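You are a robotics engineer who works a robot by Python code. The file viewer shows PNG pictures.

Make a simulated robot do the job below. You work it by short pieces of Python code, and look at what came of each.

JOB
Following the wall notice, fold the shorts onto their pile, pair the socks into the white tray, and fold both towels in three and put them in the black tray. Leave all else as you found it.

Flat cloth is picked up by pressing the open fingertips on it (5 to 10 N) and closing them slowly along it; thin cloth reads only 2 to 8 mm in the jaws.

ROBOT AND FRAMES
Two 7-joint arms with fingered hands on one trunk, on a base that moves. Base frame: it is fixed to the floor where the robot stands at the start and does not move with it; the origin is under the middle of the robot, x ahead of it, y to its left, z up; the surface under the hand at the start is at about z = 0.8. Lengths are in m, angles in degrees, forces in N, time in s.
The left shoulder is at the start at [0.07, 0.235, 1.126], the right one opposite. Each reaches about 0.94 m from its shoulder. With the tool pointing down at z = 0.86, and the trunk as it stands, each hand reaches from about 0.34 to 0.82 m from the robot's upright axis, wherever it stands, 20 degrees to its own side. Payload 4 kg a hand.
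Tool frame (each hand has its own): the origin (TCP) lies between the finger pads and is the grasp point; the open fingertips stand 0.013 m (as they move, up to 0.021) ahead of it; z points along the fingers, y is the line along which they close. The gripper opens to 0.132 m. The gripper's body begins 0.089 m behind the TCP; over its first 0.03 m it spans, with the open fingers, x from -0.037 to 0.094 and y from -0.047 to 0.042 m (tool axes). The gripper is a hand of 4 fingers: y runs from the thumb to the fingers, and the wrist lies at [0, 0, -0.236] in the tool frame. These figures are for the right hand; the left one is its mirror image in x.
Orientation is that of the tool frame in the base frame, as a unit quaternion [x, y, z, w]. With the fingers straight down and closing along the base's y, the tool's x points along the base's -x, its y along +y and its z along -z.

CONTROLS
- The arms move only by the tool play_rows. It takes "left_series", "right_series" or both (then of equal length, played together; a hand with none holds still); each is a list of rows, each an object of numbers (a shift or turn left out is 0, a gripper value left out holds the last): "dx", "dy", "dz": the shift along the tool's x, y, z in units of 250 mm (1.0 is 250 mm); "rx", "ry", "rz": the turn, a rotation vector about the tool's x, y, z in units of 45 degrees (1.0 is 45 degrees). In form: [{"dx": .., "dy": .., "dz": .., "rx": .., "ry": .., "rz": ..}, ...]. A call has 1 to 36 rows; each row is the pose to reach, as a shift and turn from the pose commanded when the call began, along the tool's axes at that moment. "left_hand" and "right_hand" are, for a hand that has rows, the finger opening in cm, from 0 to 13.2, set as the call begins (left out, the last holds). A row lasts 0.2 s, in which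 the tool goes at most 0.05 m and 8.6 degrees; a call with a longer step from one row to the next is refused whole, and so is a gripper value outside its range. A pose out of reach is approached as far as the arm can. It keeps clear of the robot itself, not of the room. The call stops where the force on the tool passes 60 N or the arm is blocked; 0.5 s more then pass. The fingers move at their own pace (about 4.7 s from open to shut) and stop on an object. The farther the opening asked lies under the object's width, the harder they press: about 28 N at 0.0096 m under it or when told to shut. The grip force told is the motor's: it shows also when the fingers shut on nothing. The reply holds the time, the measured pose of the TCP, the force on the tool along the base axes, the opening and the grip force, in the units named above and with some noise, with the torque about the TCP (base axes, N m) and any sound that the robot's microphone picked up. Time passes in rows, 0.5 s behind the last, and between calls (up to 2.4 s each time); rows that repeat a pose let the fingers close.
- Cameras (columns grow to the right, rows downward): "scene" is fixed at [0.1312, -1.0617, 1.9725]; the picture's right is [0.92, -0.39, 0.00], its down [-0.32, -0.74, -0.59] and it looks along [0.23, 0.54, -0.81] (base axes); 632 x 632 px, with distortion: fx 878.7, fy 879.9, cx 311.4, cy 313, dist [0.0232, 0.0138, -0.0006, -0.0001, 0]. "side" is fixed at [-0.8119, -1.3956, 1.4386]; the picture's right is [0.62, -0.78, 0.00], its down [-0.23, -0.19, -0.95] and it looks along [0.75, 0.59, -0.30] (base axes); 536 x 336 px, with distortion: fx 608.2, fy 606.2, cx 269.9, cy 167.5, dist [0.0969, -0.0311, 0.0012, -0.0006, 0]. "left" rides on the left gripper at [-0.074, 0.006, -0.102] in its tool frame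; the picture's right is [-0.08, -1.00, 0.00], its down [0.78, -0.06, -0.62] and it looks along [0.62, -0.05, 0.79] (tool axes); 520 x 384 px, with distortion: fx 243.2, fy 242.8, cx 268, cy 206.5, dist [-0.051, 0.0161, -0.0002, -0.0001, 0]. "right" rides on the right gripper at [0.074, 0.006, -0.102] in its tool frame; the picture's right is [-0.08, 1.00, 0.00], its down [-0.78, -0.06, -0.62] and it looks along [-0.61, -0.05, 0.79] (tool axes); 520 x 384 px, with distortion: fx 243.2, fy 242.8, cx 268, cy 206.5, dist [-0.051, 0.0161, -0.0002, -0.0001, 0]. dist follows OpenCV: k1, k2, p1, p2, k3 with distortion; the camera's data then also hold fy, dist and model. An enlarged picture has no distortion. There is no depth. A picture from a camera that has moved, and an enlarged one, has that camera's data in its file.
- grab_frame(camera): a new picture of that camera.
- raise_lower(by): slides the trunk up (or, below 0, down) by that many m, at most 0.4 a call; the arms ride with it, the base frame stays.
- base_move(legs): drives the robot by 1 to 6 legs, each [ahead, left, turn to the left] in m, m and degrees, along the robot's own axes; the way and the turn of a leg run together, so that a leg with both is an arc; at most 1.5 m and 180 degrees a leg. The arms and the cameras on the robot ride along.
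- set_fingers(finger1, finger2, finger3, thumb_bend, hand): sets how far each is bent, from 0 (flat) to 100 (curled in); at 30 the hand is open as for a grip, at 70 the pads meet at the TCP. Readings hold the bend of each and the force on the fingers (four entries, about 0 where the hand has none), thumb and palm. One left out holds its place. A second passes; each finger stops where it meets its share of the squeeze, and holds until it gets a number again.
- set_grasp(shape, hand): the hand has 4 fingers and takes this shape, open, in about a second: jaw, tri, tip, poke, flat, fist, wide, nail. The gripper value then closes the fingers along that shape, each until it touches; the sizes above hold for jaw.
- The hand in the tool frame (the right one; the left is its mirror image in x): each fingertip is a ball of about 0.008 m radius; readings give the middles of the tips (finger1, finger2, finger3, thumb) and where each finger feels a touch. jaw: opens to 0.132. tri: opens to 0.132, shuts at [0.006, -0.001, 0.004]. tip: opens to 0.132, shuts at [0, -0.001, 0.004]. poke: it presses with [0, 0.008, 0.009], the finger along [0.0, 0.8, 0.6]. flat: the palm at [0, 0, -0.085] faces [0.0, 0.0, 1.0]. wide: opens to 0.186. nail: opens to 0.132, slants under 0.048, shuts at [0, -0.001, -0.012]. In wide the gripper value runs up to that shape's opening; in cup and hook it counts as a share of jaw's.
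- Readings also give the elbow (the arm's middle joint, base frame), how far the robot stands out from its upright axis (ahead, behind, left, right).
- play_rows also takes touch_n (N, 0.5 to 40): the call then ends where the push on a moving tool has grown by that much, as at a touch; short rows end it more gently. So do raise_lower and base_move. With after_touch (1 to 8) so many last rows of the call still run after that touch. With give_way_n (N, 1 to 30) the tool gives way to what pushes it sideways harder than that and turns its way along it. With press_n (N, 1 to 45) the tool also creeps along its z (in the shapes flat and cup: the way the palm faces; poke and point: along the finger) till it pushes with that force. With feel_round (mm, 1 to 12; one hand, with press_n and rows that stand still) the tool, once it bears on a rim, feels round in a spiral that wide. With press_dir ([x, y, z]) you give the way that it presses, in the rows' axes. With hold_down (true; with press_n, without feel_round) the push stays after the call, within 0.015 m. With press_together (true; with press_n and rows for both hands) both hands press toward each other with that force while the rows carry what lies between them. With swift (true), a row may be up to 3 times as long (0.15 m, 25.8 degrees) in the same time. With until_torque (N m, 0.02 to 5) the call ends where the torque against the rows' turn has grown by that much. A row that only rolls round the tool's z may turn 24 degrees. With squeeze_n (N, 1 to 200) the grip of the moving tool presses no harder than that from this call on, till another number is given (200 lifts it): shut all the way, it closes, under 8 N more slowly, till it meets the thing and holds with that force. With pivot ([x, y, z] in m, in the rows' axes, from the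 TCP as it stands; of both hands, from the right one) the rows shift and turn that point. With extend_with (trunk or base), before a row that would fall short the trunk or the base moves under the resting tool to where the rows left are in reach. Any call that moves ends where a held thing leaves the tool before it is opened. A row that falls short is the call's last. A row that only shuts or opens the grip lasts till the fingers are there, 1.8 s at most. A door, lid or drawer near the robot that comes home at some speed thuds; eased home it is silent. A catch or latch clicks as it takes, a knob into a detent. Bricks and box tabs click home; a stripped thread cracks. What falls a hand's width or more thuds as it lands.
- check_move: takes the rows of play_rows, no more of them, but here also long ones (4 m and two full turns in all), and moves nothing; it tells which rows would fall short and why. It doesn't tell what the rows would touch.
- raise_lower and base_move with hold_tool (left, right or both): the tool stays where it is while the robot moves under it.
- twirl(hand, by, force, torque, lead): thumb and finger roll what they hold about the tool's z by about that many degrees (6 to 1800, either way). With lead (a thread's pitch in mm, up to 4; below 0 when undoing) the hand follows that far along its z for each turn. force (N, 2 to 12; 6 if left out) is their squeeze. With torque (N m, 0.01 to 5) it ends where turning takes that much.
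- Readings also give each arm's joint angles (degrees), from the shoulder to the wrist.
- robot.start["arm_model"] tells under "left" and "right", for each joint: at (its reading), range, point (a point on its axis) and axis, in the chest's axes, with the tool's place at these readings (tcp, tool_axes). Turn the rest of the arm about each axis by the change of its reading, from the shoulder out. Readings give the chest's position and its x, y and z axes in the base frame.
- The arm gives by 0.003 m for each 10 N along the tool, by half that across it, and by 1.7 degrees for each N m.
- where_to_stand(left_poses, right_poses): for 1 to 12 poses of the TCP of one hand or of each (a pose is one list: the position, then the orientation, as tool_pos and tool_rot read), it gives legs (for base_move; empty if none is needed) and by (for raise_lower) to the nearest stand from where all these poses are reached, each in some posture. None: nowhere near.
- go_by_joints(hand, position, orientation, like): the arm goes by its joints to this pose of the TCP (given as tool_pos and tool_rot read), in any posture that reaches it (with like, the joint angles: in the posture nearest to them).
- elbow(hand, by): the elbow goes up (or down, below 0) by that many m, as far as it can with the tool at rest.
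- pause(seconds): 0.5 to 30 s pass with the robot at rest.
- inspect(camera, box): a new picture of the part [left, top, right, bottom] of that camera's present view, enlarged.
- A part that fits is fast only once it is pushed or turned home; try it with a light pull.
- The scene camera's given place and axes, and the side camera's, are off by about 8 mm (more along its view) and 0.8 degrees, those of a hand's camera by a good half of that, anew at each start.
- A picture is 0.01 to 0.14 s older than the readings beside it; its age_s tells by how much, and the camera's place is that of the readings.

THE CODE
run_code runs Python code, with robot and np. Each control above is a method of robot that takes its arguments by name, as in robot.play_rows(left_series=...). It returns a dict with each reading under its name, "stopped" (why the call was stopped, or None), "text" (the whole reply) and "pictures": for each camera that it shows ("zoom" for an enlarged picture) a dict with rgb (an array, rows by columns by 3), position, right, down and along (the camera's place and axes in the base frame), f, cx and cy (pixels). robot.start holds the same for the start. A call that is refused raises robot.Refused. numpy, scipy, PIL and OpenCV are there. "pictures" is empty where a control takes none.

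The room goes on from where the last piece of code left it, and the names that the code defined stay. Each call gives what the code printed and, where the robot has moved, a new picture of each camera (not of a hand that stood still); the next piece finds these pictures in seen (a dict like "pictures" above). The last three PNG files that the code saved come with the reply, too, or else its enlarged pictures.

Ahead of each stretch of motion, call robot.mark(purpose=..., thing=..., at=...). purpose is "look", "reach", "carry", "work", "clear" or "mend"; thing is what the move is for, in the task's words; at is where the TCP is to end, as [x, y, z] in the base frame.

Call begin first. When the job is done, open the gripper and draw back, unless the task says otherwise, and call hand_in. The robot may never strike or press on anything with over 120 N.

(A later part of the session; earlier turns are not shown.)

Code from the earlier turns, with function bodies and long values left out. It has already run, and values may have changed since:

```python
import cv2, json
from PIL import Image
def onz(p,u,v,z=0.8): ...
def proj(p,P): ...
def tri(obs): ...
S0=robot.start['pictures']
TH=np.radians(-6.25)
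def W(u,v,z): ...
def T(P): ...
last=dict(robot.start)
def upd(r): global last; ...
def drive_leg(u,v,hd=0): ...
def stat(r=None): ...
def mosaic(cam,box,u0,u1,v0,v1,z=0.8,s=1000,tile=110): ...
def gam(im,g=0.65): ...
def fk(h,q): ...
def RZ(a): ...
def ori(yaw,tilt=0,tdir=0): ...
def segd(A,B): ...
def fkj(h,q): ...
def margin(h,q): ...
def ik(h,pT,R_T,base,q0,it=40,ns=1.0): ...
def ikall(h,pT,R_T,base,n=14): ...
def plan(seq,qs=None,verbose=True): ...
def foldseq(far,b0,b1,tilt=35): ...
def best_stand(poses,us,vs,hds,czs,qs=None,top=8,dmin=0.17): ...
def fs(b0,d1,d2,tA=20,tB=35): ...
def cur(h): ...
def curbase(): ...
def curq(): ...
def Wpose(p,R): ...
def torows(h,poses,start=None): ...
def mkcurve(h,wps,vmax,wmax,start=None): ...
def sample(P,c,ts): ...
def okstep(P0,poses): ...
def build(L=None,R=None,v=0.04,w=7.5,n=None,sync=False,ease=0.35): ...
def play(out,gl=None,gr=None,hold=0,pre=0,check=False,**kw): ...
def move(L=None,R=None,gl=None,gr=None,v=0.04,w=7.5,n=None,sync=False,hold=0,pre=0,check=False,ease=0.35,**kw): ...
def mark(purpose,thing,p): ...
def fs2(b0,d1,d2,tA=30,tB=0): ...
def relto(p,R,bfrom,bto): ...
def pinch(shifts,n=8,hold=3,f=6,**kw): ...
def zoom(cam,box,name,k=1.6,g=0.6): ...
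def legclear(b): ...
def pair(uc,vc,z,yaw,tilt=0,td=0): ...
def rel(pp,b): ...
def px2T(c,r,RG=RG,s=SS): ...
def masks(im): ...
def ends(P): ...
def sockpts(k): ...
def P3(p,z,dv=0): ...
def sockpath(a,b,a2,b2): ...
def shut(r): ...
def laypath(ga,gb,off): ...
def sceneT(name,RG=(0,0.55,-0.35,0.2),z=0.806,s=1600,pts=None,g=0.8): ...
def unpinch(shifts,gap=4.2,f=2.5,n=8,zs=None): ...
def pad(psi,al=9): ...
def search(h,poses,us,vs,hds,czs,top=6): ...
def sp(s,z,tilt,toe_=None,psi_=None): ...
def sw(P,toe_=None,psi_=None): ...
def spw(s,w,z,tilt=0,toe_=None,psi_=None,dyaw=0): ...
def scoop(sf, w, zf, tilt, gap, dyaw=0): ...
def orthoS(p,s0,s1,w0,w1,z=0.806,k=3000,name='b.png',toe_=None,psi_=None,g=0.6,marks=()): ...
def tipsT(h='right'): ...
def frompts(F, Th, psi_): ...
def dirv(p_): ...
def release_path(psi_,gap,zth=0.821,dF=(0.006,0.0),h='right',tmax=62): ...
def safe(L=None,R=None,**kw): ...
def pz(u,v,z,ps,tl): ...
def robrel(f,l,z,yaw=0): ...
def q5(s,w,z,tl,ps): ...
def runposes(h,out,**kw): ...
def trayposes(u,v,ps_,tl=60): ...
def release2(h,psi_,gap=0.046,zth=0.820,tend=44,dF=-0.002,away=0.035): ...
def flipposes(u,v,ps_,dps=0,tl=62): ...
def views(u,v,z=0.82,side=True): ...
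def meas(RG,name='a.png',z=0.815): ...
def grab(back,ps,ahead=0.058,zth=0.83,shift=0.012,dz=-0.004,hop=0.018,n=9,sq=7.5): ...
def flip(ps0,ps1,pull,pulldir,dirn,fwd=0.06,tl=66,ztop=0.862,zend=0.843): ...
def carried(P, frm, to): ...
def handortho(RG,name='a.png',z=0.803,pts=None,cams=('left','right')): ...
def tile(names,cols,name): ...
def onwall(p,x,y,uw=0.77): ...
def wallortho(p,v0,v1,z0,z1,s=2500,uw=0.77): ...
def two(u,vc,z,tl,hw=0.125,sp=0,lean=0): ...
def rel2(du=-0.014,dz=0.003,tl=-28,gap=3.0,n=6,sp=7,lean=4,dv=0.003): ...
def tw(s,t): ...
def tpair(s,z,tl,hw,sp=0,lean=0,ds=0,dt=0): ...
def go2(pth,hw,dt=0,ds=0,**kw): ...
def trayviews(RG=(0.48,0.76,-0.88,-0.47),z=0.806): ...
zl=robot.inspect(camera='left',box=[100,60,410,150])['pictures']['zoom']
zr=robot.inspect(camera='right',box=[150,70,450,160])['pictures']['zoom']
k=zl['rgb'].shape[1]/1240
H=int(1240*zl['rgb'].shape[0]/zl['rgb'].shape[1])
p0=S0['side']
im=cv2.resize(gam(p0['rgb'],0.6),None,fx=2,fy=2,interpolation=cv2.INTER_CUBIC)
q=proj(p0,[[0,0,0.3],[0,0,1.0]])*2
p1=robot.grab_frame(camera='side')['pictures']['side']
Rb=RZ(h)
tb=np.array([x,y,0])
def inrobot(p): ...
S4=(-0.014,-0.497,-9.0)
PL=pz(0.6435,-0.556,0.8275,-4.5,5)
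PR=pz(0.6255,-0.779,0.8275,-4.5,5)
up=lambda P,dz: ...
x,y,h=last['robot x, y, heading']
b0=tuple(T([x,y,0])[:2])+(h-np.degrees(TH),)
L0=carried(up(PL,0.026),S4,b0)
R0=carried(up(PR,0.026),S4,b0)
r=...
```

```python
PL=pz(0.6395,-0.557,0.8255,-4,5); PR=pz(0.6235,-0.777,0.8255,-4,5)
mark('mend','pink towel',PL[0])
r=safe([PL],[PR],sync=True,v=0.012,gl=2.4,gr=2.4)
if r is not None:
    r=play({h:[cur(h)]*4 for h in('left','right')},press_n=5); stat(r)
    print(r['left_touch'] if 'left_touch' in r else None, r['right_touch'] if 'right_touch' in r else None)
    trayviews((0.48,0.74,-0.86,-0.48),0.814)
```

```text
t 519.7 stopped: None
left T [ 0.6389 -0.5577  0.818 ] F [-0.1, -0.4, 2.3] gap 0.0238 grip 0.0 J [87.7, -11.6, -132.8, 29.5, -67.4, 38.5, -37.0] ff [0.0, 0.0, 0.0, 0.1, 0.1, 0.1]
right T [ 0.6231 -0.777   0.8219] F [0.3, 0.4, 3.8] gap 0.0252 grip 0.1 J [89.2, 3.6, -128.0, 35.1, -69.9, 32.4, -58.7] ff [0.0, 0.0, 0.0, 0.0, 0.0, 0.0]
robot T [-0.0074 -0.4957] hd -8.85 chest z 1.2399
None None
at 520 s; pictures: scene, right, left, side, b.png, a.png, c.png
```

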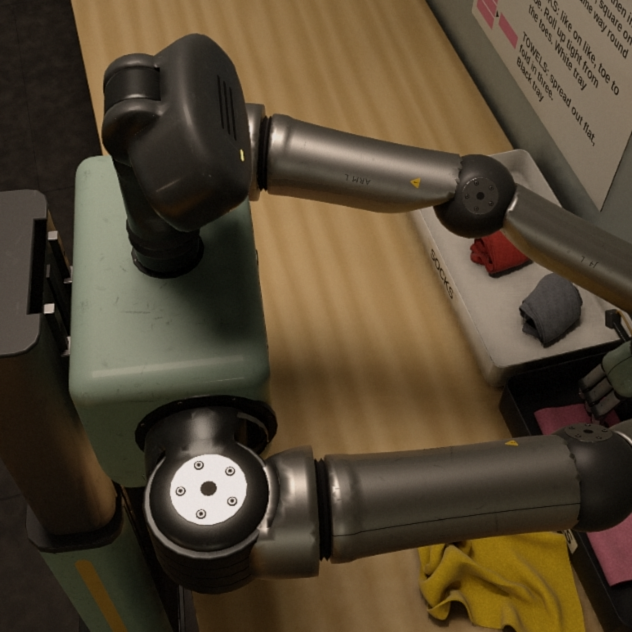

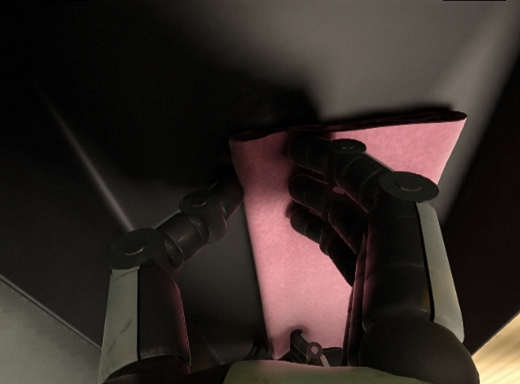

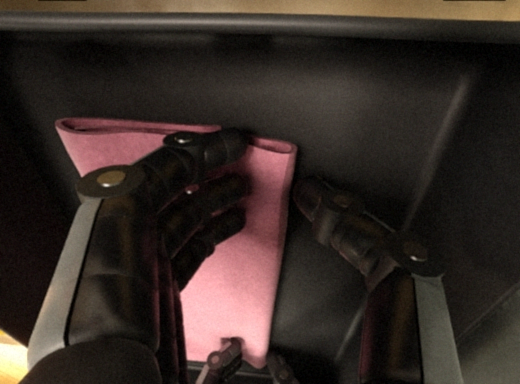

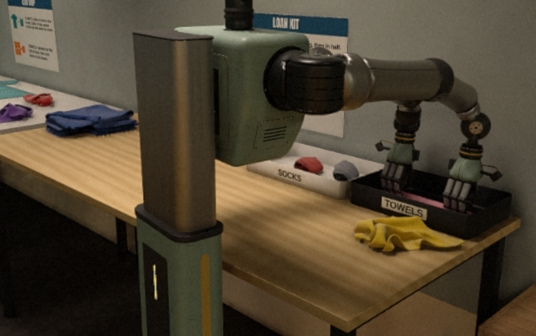

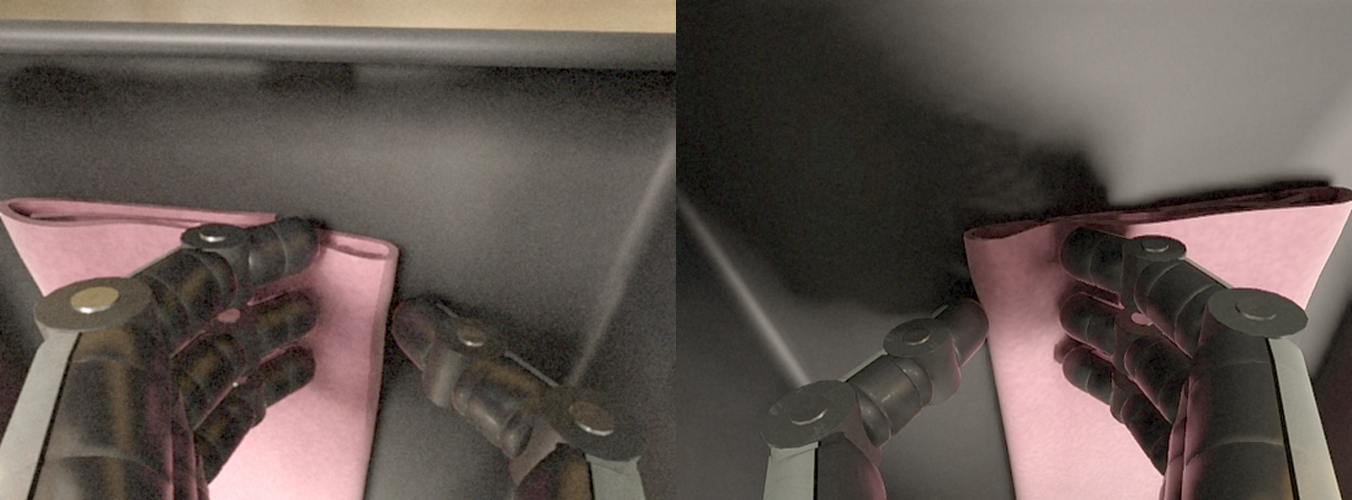

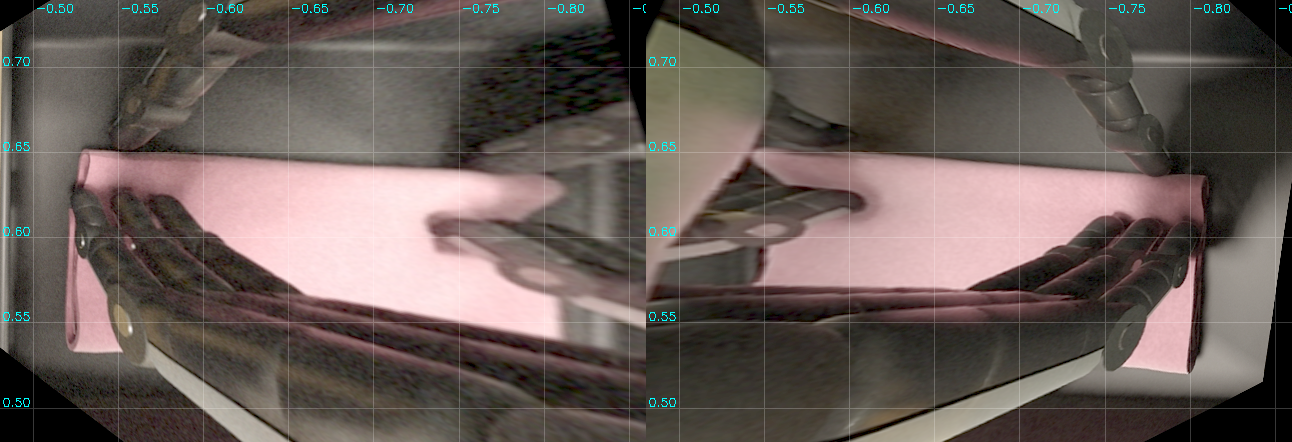

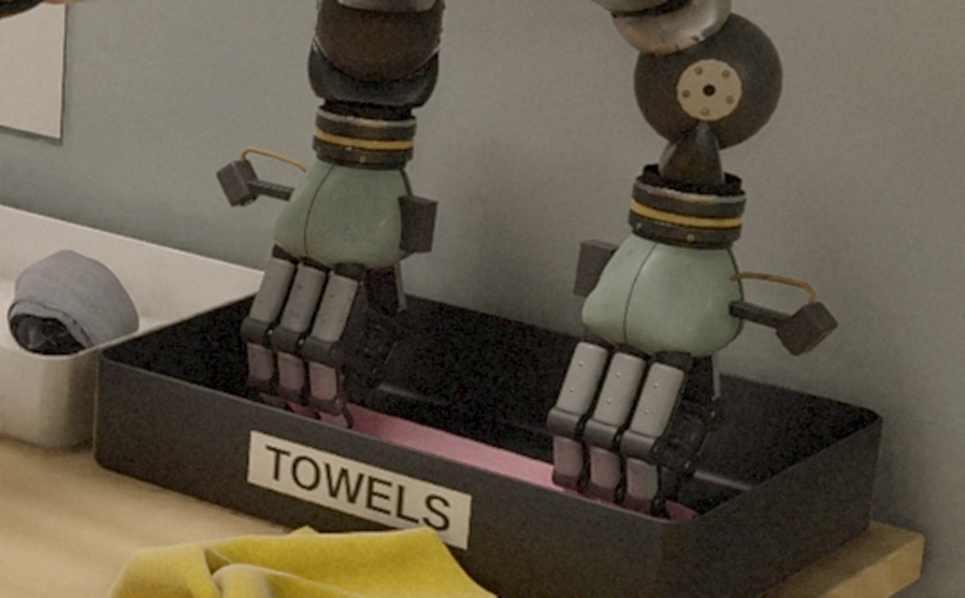

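```python
r=pinch({'left':[0,0,0],'right':[0,0,0]},n=5,hold=2,f=6,squeeze_n=7); stat(r); print(shut(r))
trayviews((0.48,0.74,-0.86,-0.48),0.814)
```

```text
t 523.1 stopped: None
left T [ 0.6391 -0.5577  0.818 ] F [-0.3, -0.4, 6.3] gap 0.0 grip 7.2 J [87.8, -11.0, -131.6, 30.3, -67.3, 37.2, -37.1] ff [0.0, 0.1, 0.0, 0.0, 0.0, 0.1]
right T [ 0.6229 -0.7762  0.8231] F [0.7, 0.6, 6.1] gap 0.0 grip 6.9 J [89.4, 4.2, -127.2, 36.5, -69.6, 31.3, -58.6] ff [0.1, 0.0, 0.0, 0.0, 0.0, 0.1]
robot T [-0.0074 -0.4958] hd -8.85 chest z 1.2399
{'left': 0.0191, 'right': 0.0194}
at 523 s; pictures: scene, right, left, side, b.png, a.png, c.png
```

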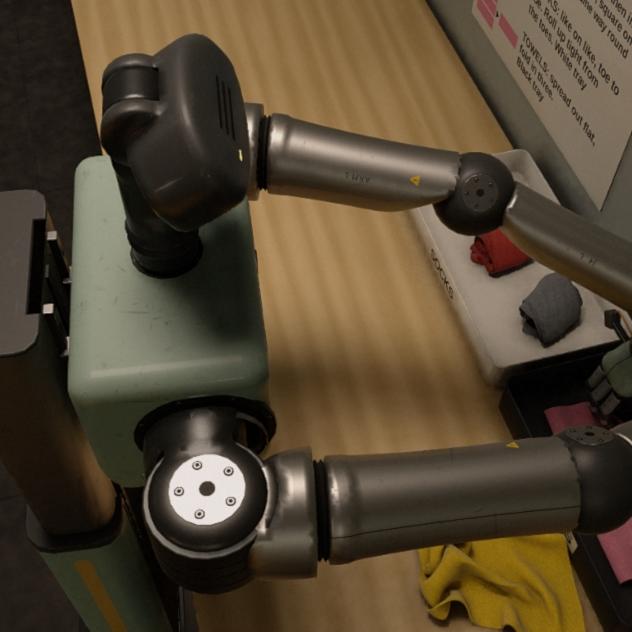

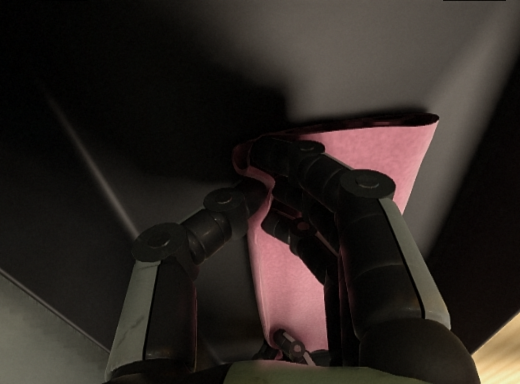

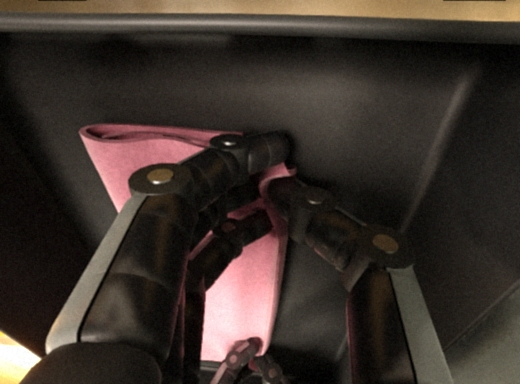

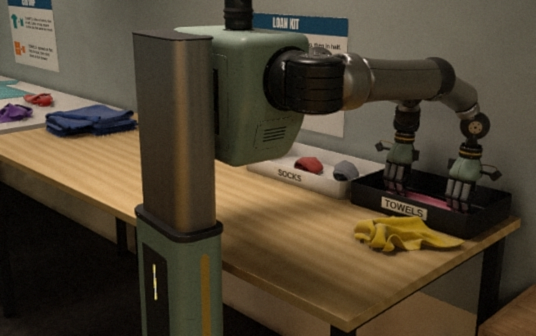

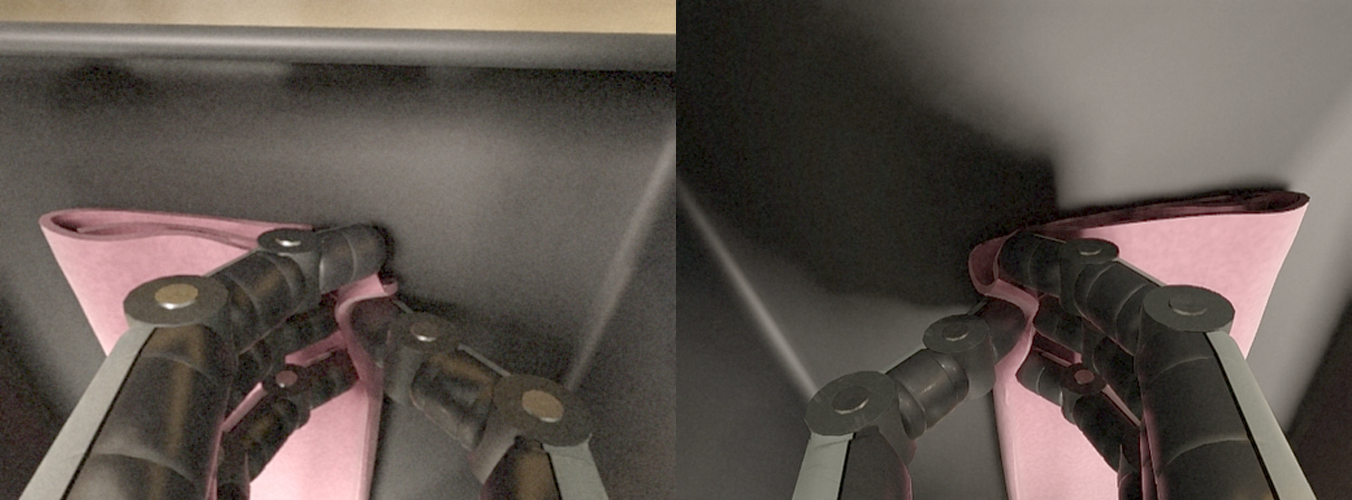

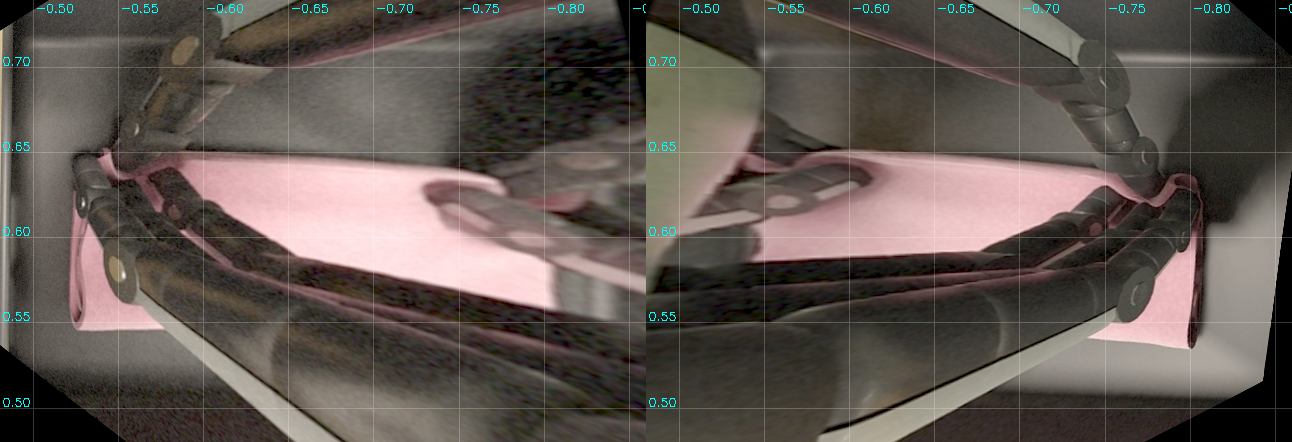

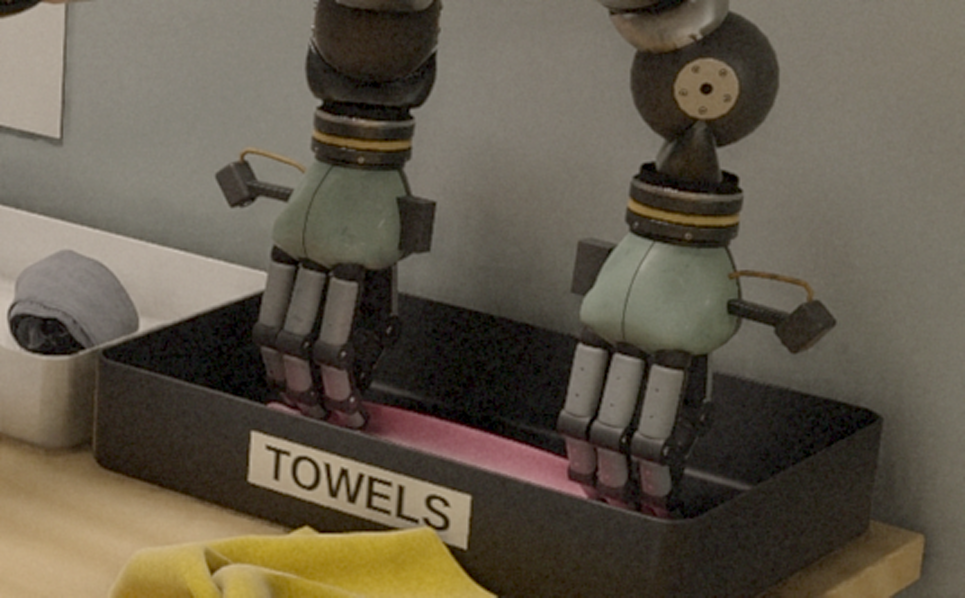

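```python
G0={h:cur(h) for h in('left','right')}; d4=dirv(-3.5)
def rp(dx,dz,tl=5): # relative to the pinch poses
    return [(G0[h][0]+dx*d4+np.array([0,0,dz]),pz(0,0,0,-4,tl)[1]) for h in('left','right')]
def gorel(pth,**kw):
    seq=[rp(*x) for x in pth]; return safe([x[0] for x in seq],[x[1] for x in seq],sync=True,**kw)
mark('mend','pink towel',rp(-0.112,0.084)[0][0])
r=gorel([(-0.003,0.022,5),(-0.017,0.055,4),(-0.047,0.083,2)],v=0.02); stat(r); print(shut(r))
trayviews((0.48,0.74,-0.86,-0.48),0.808)
```

```text
t 524.7 stopped: None
left T [ 0.5908 -0.5547  0.8987] F [0.0, -1.9, 0.2] gap 0.0 grip 7.1 J [100.6, 4.3, -116.2, 67.1, -71.5, 21.3, -21.6] ff [0.0, 0.0, 0.0, 0.0, 0.0, 0.0]
right T [ 0.5756 -0.7736  0.9033] F [0.4, 2.2, 0.1] gap 0.0 grip 6.5 J [102.2, 20.8, -118.1, 72.1, -72.4, 19.1, -43.5] ff [0.0, 0.0, 0.0, 0.1, 0.1, 0.0]
robot T [-0.0074 -0.4957] hd -8.85 chest z 1.2393
{'left': 0.0186, 'right': 0.0194}
at 525 s; pictures: scene, right, left, side, b.png, a.png, c.png
```

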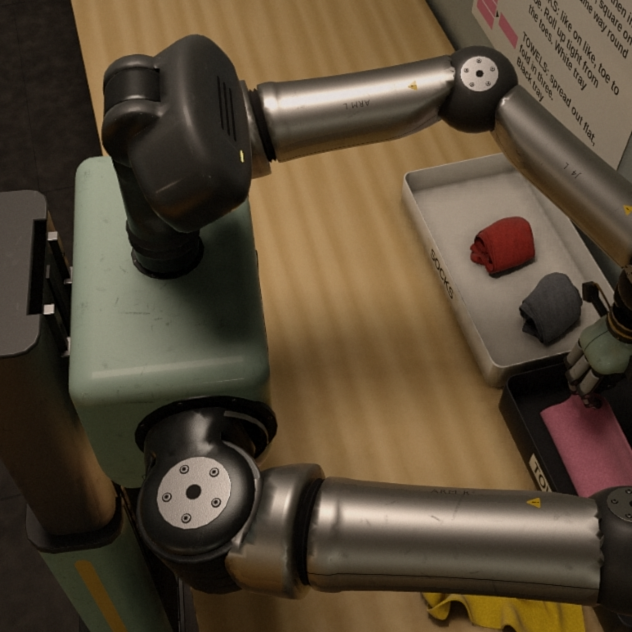

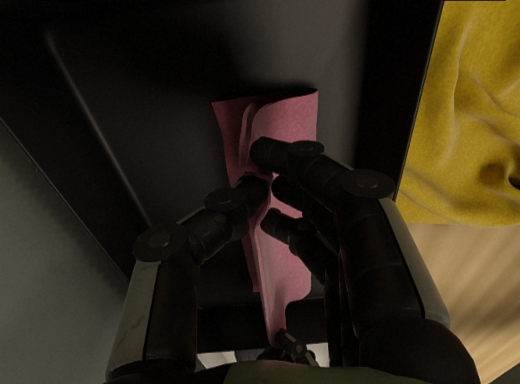

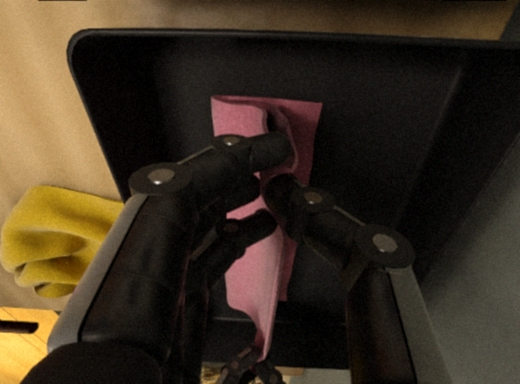

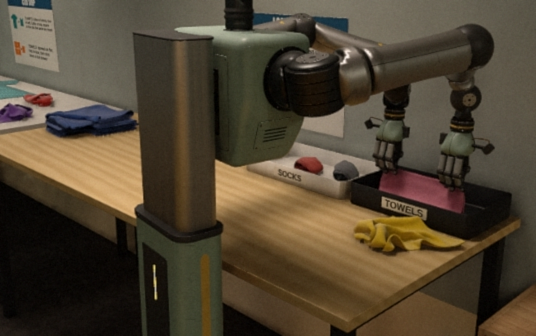

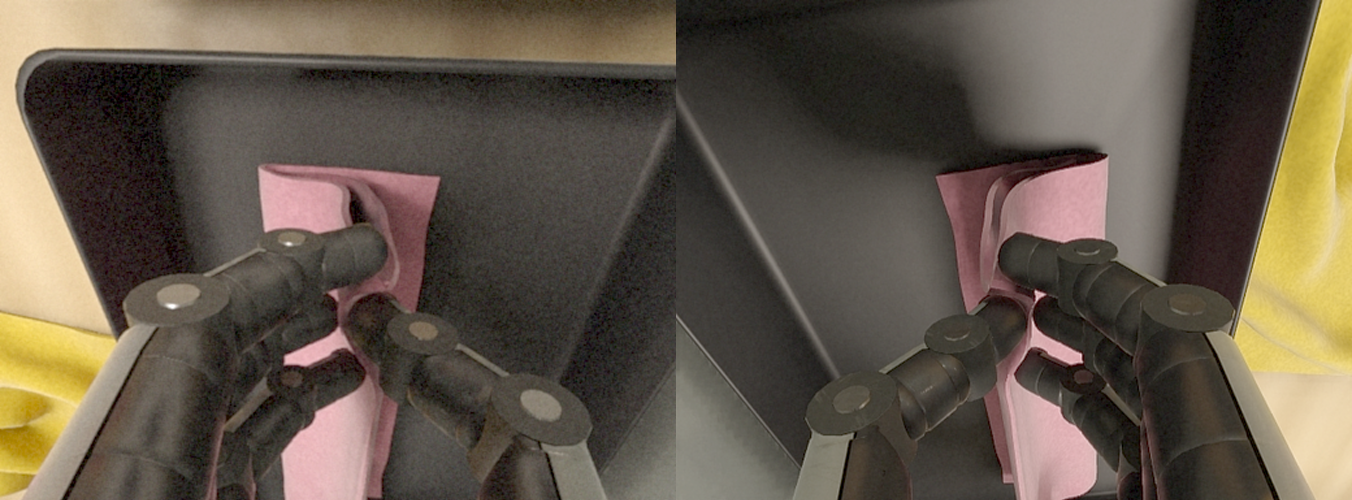

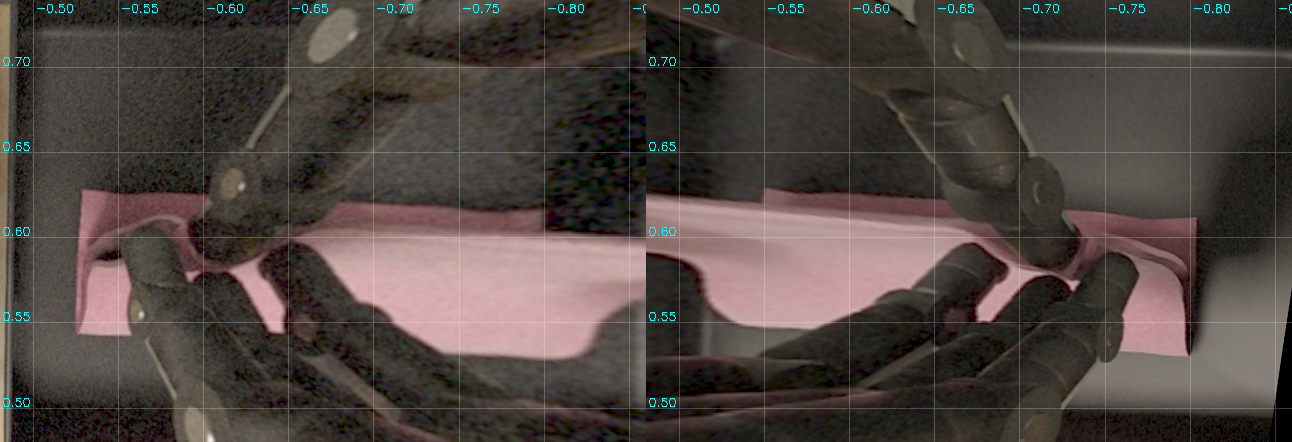

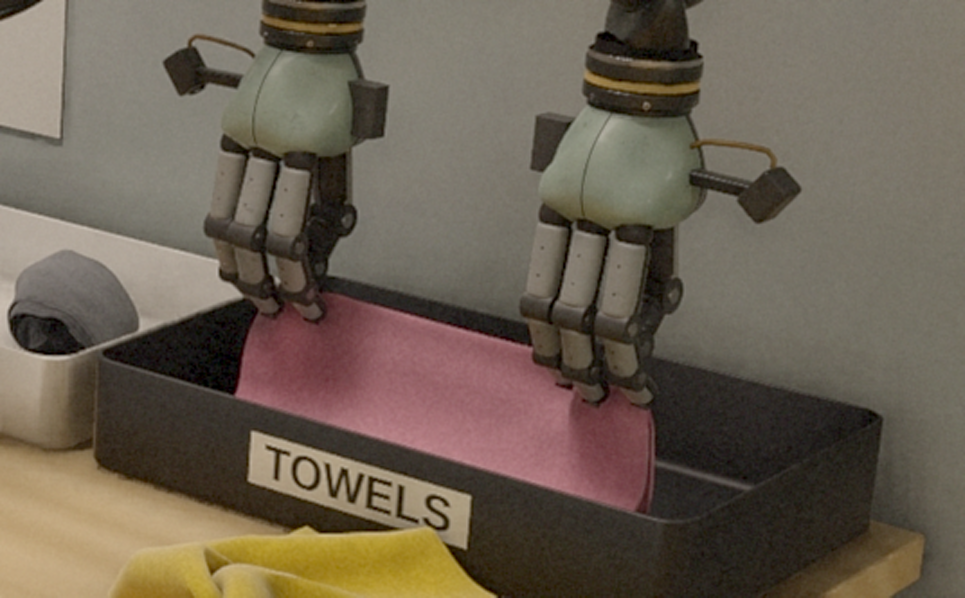

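```python
r=gorel([(-0.066,0.101,1),(-0.092,0.106,0),(-0.116,0.092,0)],v=0.018); stat(r); print(shut(r))
trayviews((0.46,0.72,-0.86,-0.48),0.808)
```

```text
t 526.1 stopped: None
left T [ 0.5229 -0.5505  0.9104] F [-0.3, -2.8, 0.5] gap 0.0 grip 6.7 J [104.5, 11.4, -113.5, 90.6, -68.8, 13.3, -6.2] ff [0.0, 0.0, 0.1, 0.0, 0.0, 0.1]
right T [ 0.506  -0.7692  0.9158] F [0.8, 3.2, 0.4] gap 0.0 grip 7.1 J [107.6, 31.6, -118.2, 96.6, -69.2, 12.6, -31.6] ff [0.0, 0.0, 0.0, 0.1, 0.1, 0.1]
robot T [-0.0073 -0.4958] hd -8.85 chest z 1.2394
{'left': 0.0186, 'right': 0.0194}
at 526 s; pictures: scene, right, left, side, b.png, a.png, c.png
```

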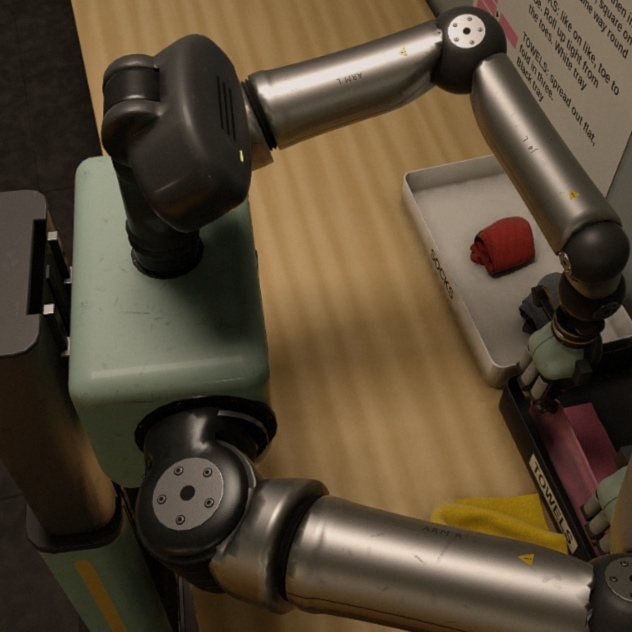

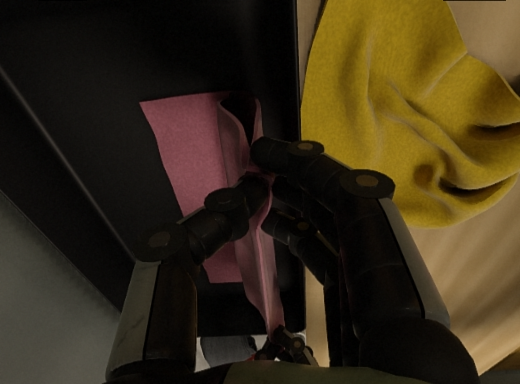

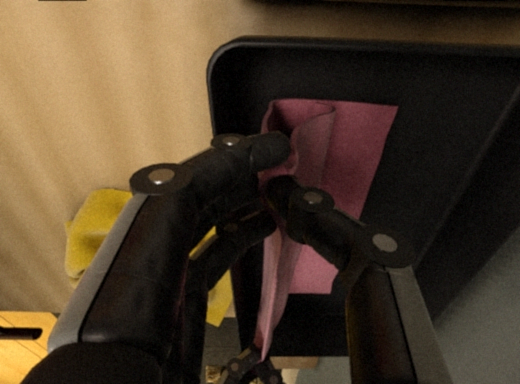

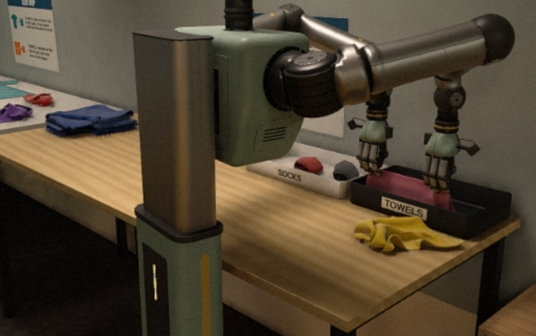

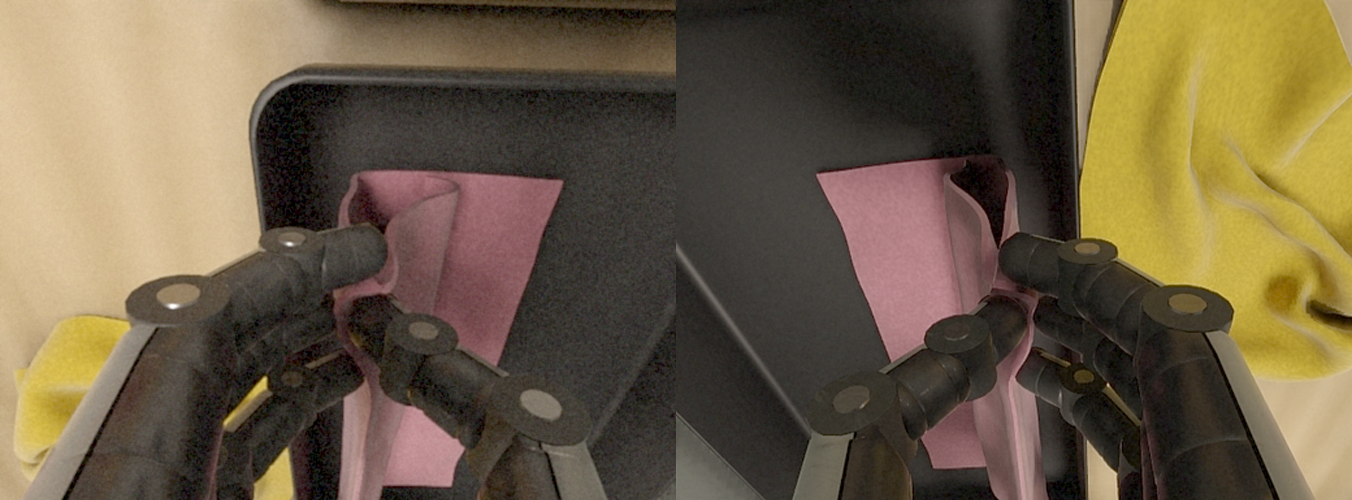

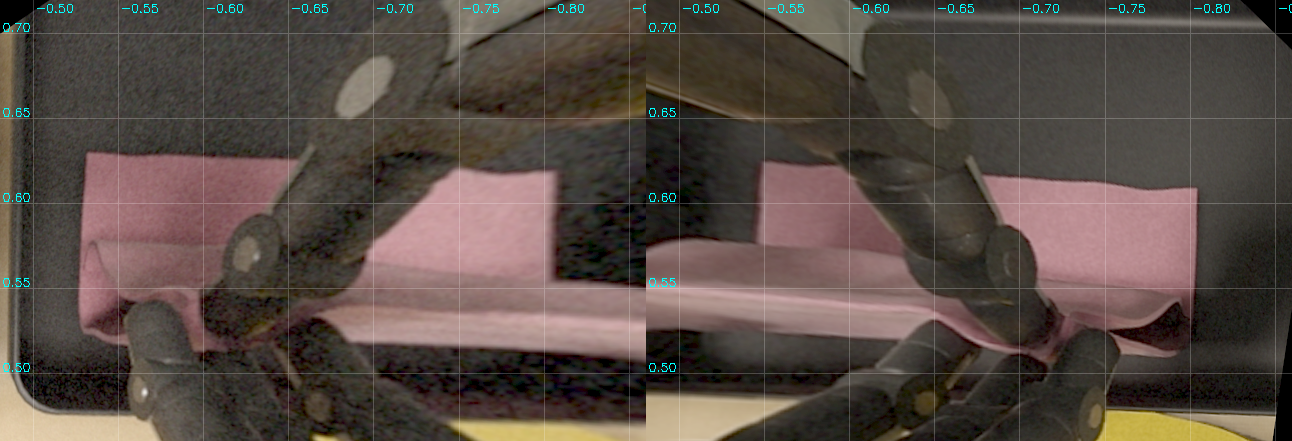

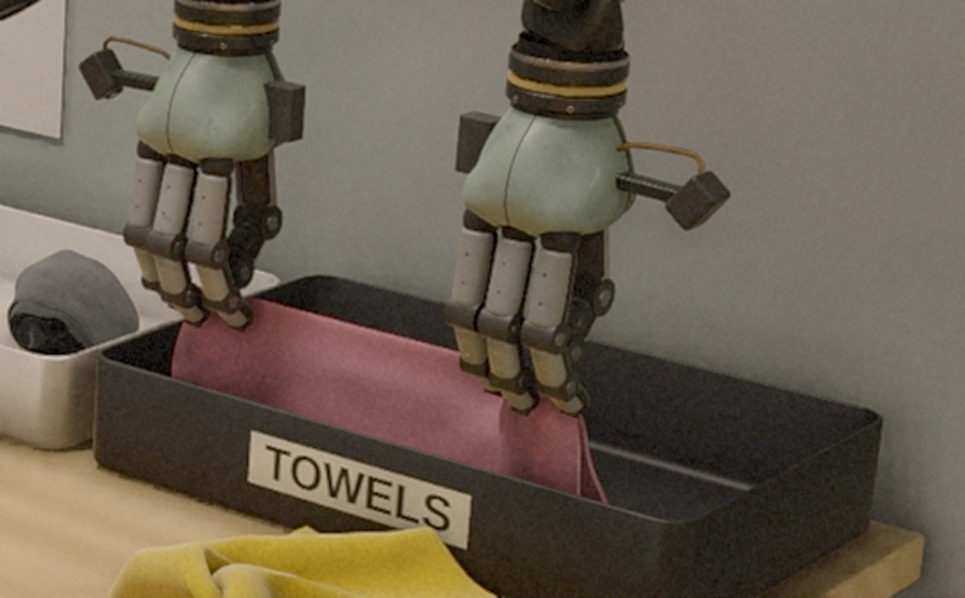

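```python
def rp2(dx,dz,tl,ex):
    a=rp(dx+ex,dz,tl)[0]; b=rp(dx-ex,dz,tl)[1]; return a,b
seq=[rp2(*x) for x in [(-0.107,0.080,0,0),(-0.084,0.068,1,0.001),(-0.059,0.050,2,0.002),(-0.041,0.030,3,0.003),(-0.032,0.014,3,0.003)]]
mark('mend','pink towel',seq[-1][0][0])
r=safe([x[0] for x in seq],[x[1] for x in seq],sync=True,v=0.018); stat(r); print(shut(r))
trayviews((0.46,0.72,-0.86,-0.48),0.814)
```

```text
t 528.3 stopped: None
left T [ 0.6098 -0.5555  0.8312] F [-0.1, -1.9, 0.6] gap 0.0 grip 6.8 J [94.1, -1.1, -123.7, 55.0, -65.1, 24.7, -25.2] ff [0.1, 0.1, 0.0, 0.0, 0.0, 0.0]
right T [ 0.5881 -0.7748  0.8367] F [0.6, 2.3, 0.4] gap 0.0 grip 6.2 J [96.1, 15.8, -123.8, 62.9, -65.5, 21.3, -45.8] ff [0.0, 0.0, 0.0, 0.0, 0.0, 0.0]
robot T [-0.0074 -0.4958] hd -8.85 chest z 1.2395
{'left': 0.0186, 'right': 0.0194}
at 528 s; pictures: scene, right, left, side, b.png, a.png, c.png
```

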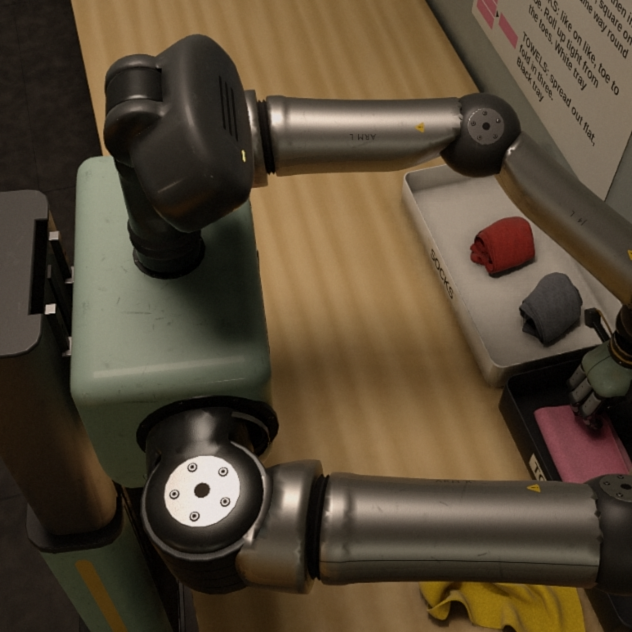

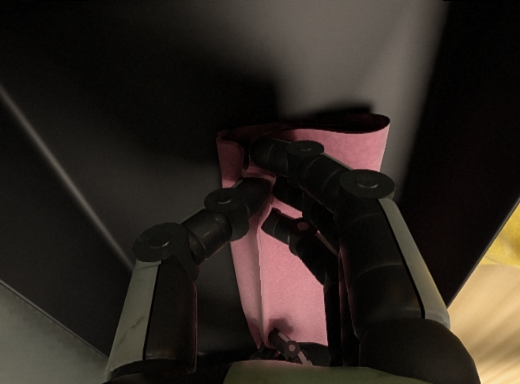

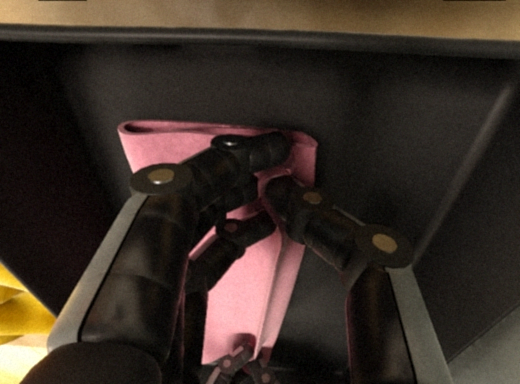

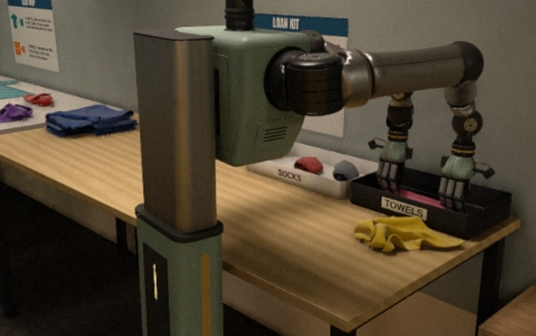

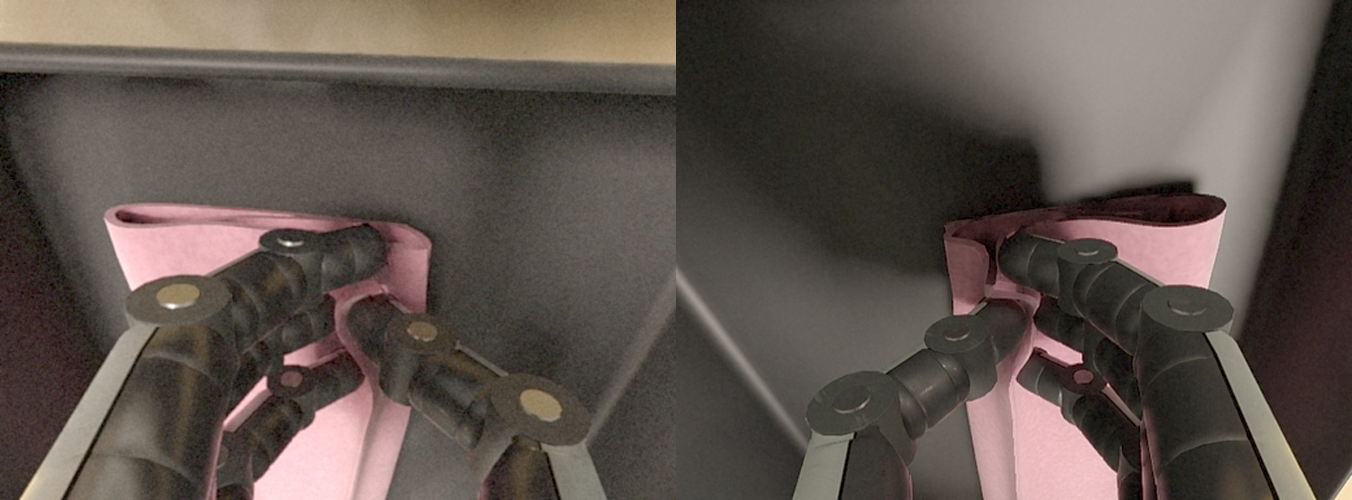

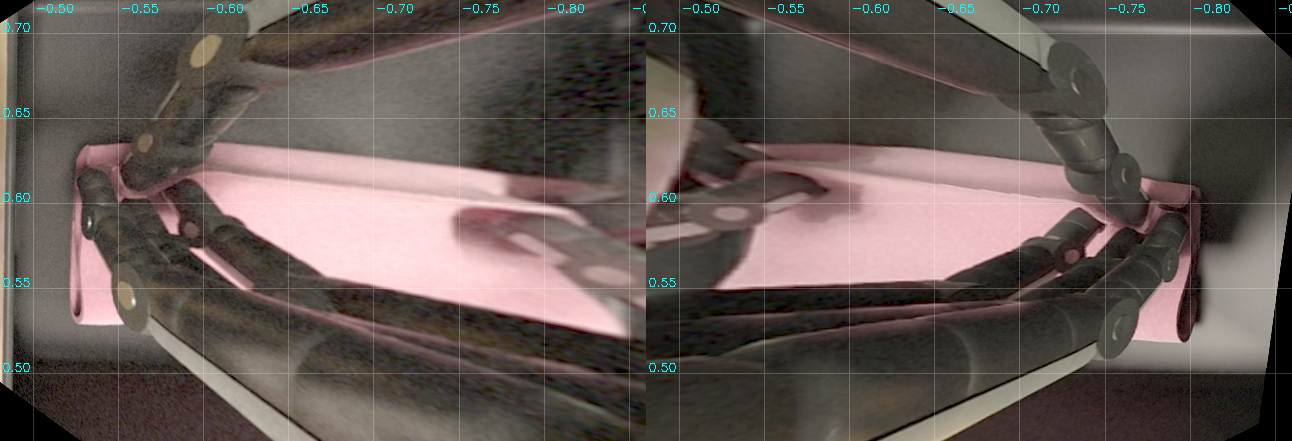

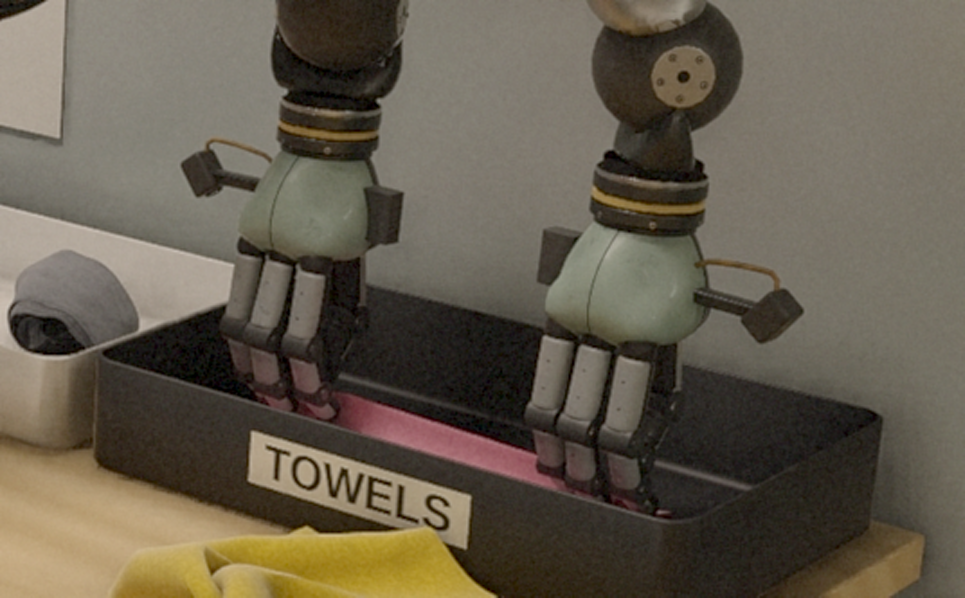

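```python
seq=[rp2(*x) for x in [(-0.027,0.016,3,0.003),(-0.021,0.019,3,0.003)]]
mark('clear','pink towel',rp2(-0.03,0.09,2,0.003)[0][0])
r=safe([x[0] for x in seq],[x[1] for x in seq],sync=True,n=5,gl=3.8,gr=3.8)
seq=[rp2(*x) for x in [(-0.019,0.05,3,0.003),(-0.03,0.09,2,0.003)]]
r=safe([x[0] for x in seq],[x[1] for x in seq],sync=True,v=0.025); stat(r)
trayviews((0.46,0.72,-0.86,-0.48),0.814)
```

```text
t 531.6 stopped: None
left T [ 0.6128 -0.5559  0.9082] F [0.1, 0.1, 0.1] gap 0.0378 grip 0.1 J [102.1, 1.6, -119.8, 61.5, -70.2, 25.5, -24.0] ff [0.1, 0.1, 0.0, 0.0, 0.0, 0.0]
right T [ 0.5901 -0.7744  0.9127] F [0.2, 0.1, 0.4] gap 0.0384 grip 0.0 J [103.7, 18.3, -121.0, 68.3, -71.1, 22.8, -45.0] ff [0.0, 0.0, 0.1, 0.0, 0.0, 0.1]
robot T [-0.0074 -0.4958] hd -8.85 chest z 1.2394
at 532 s; pictures: scene, right, left, side, b.png, a.png, c.png
```

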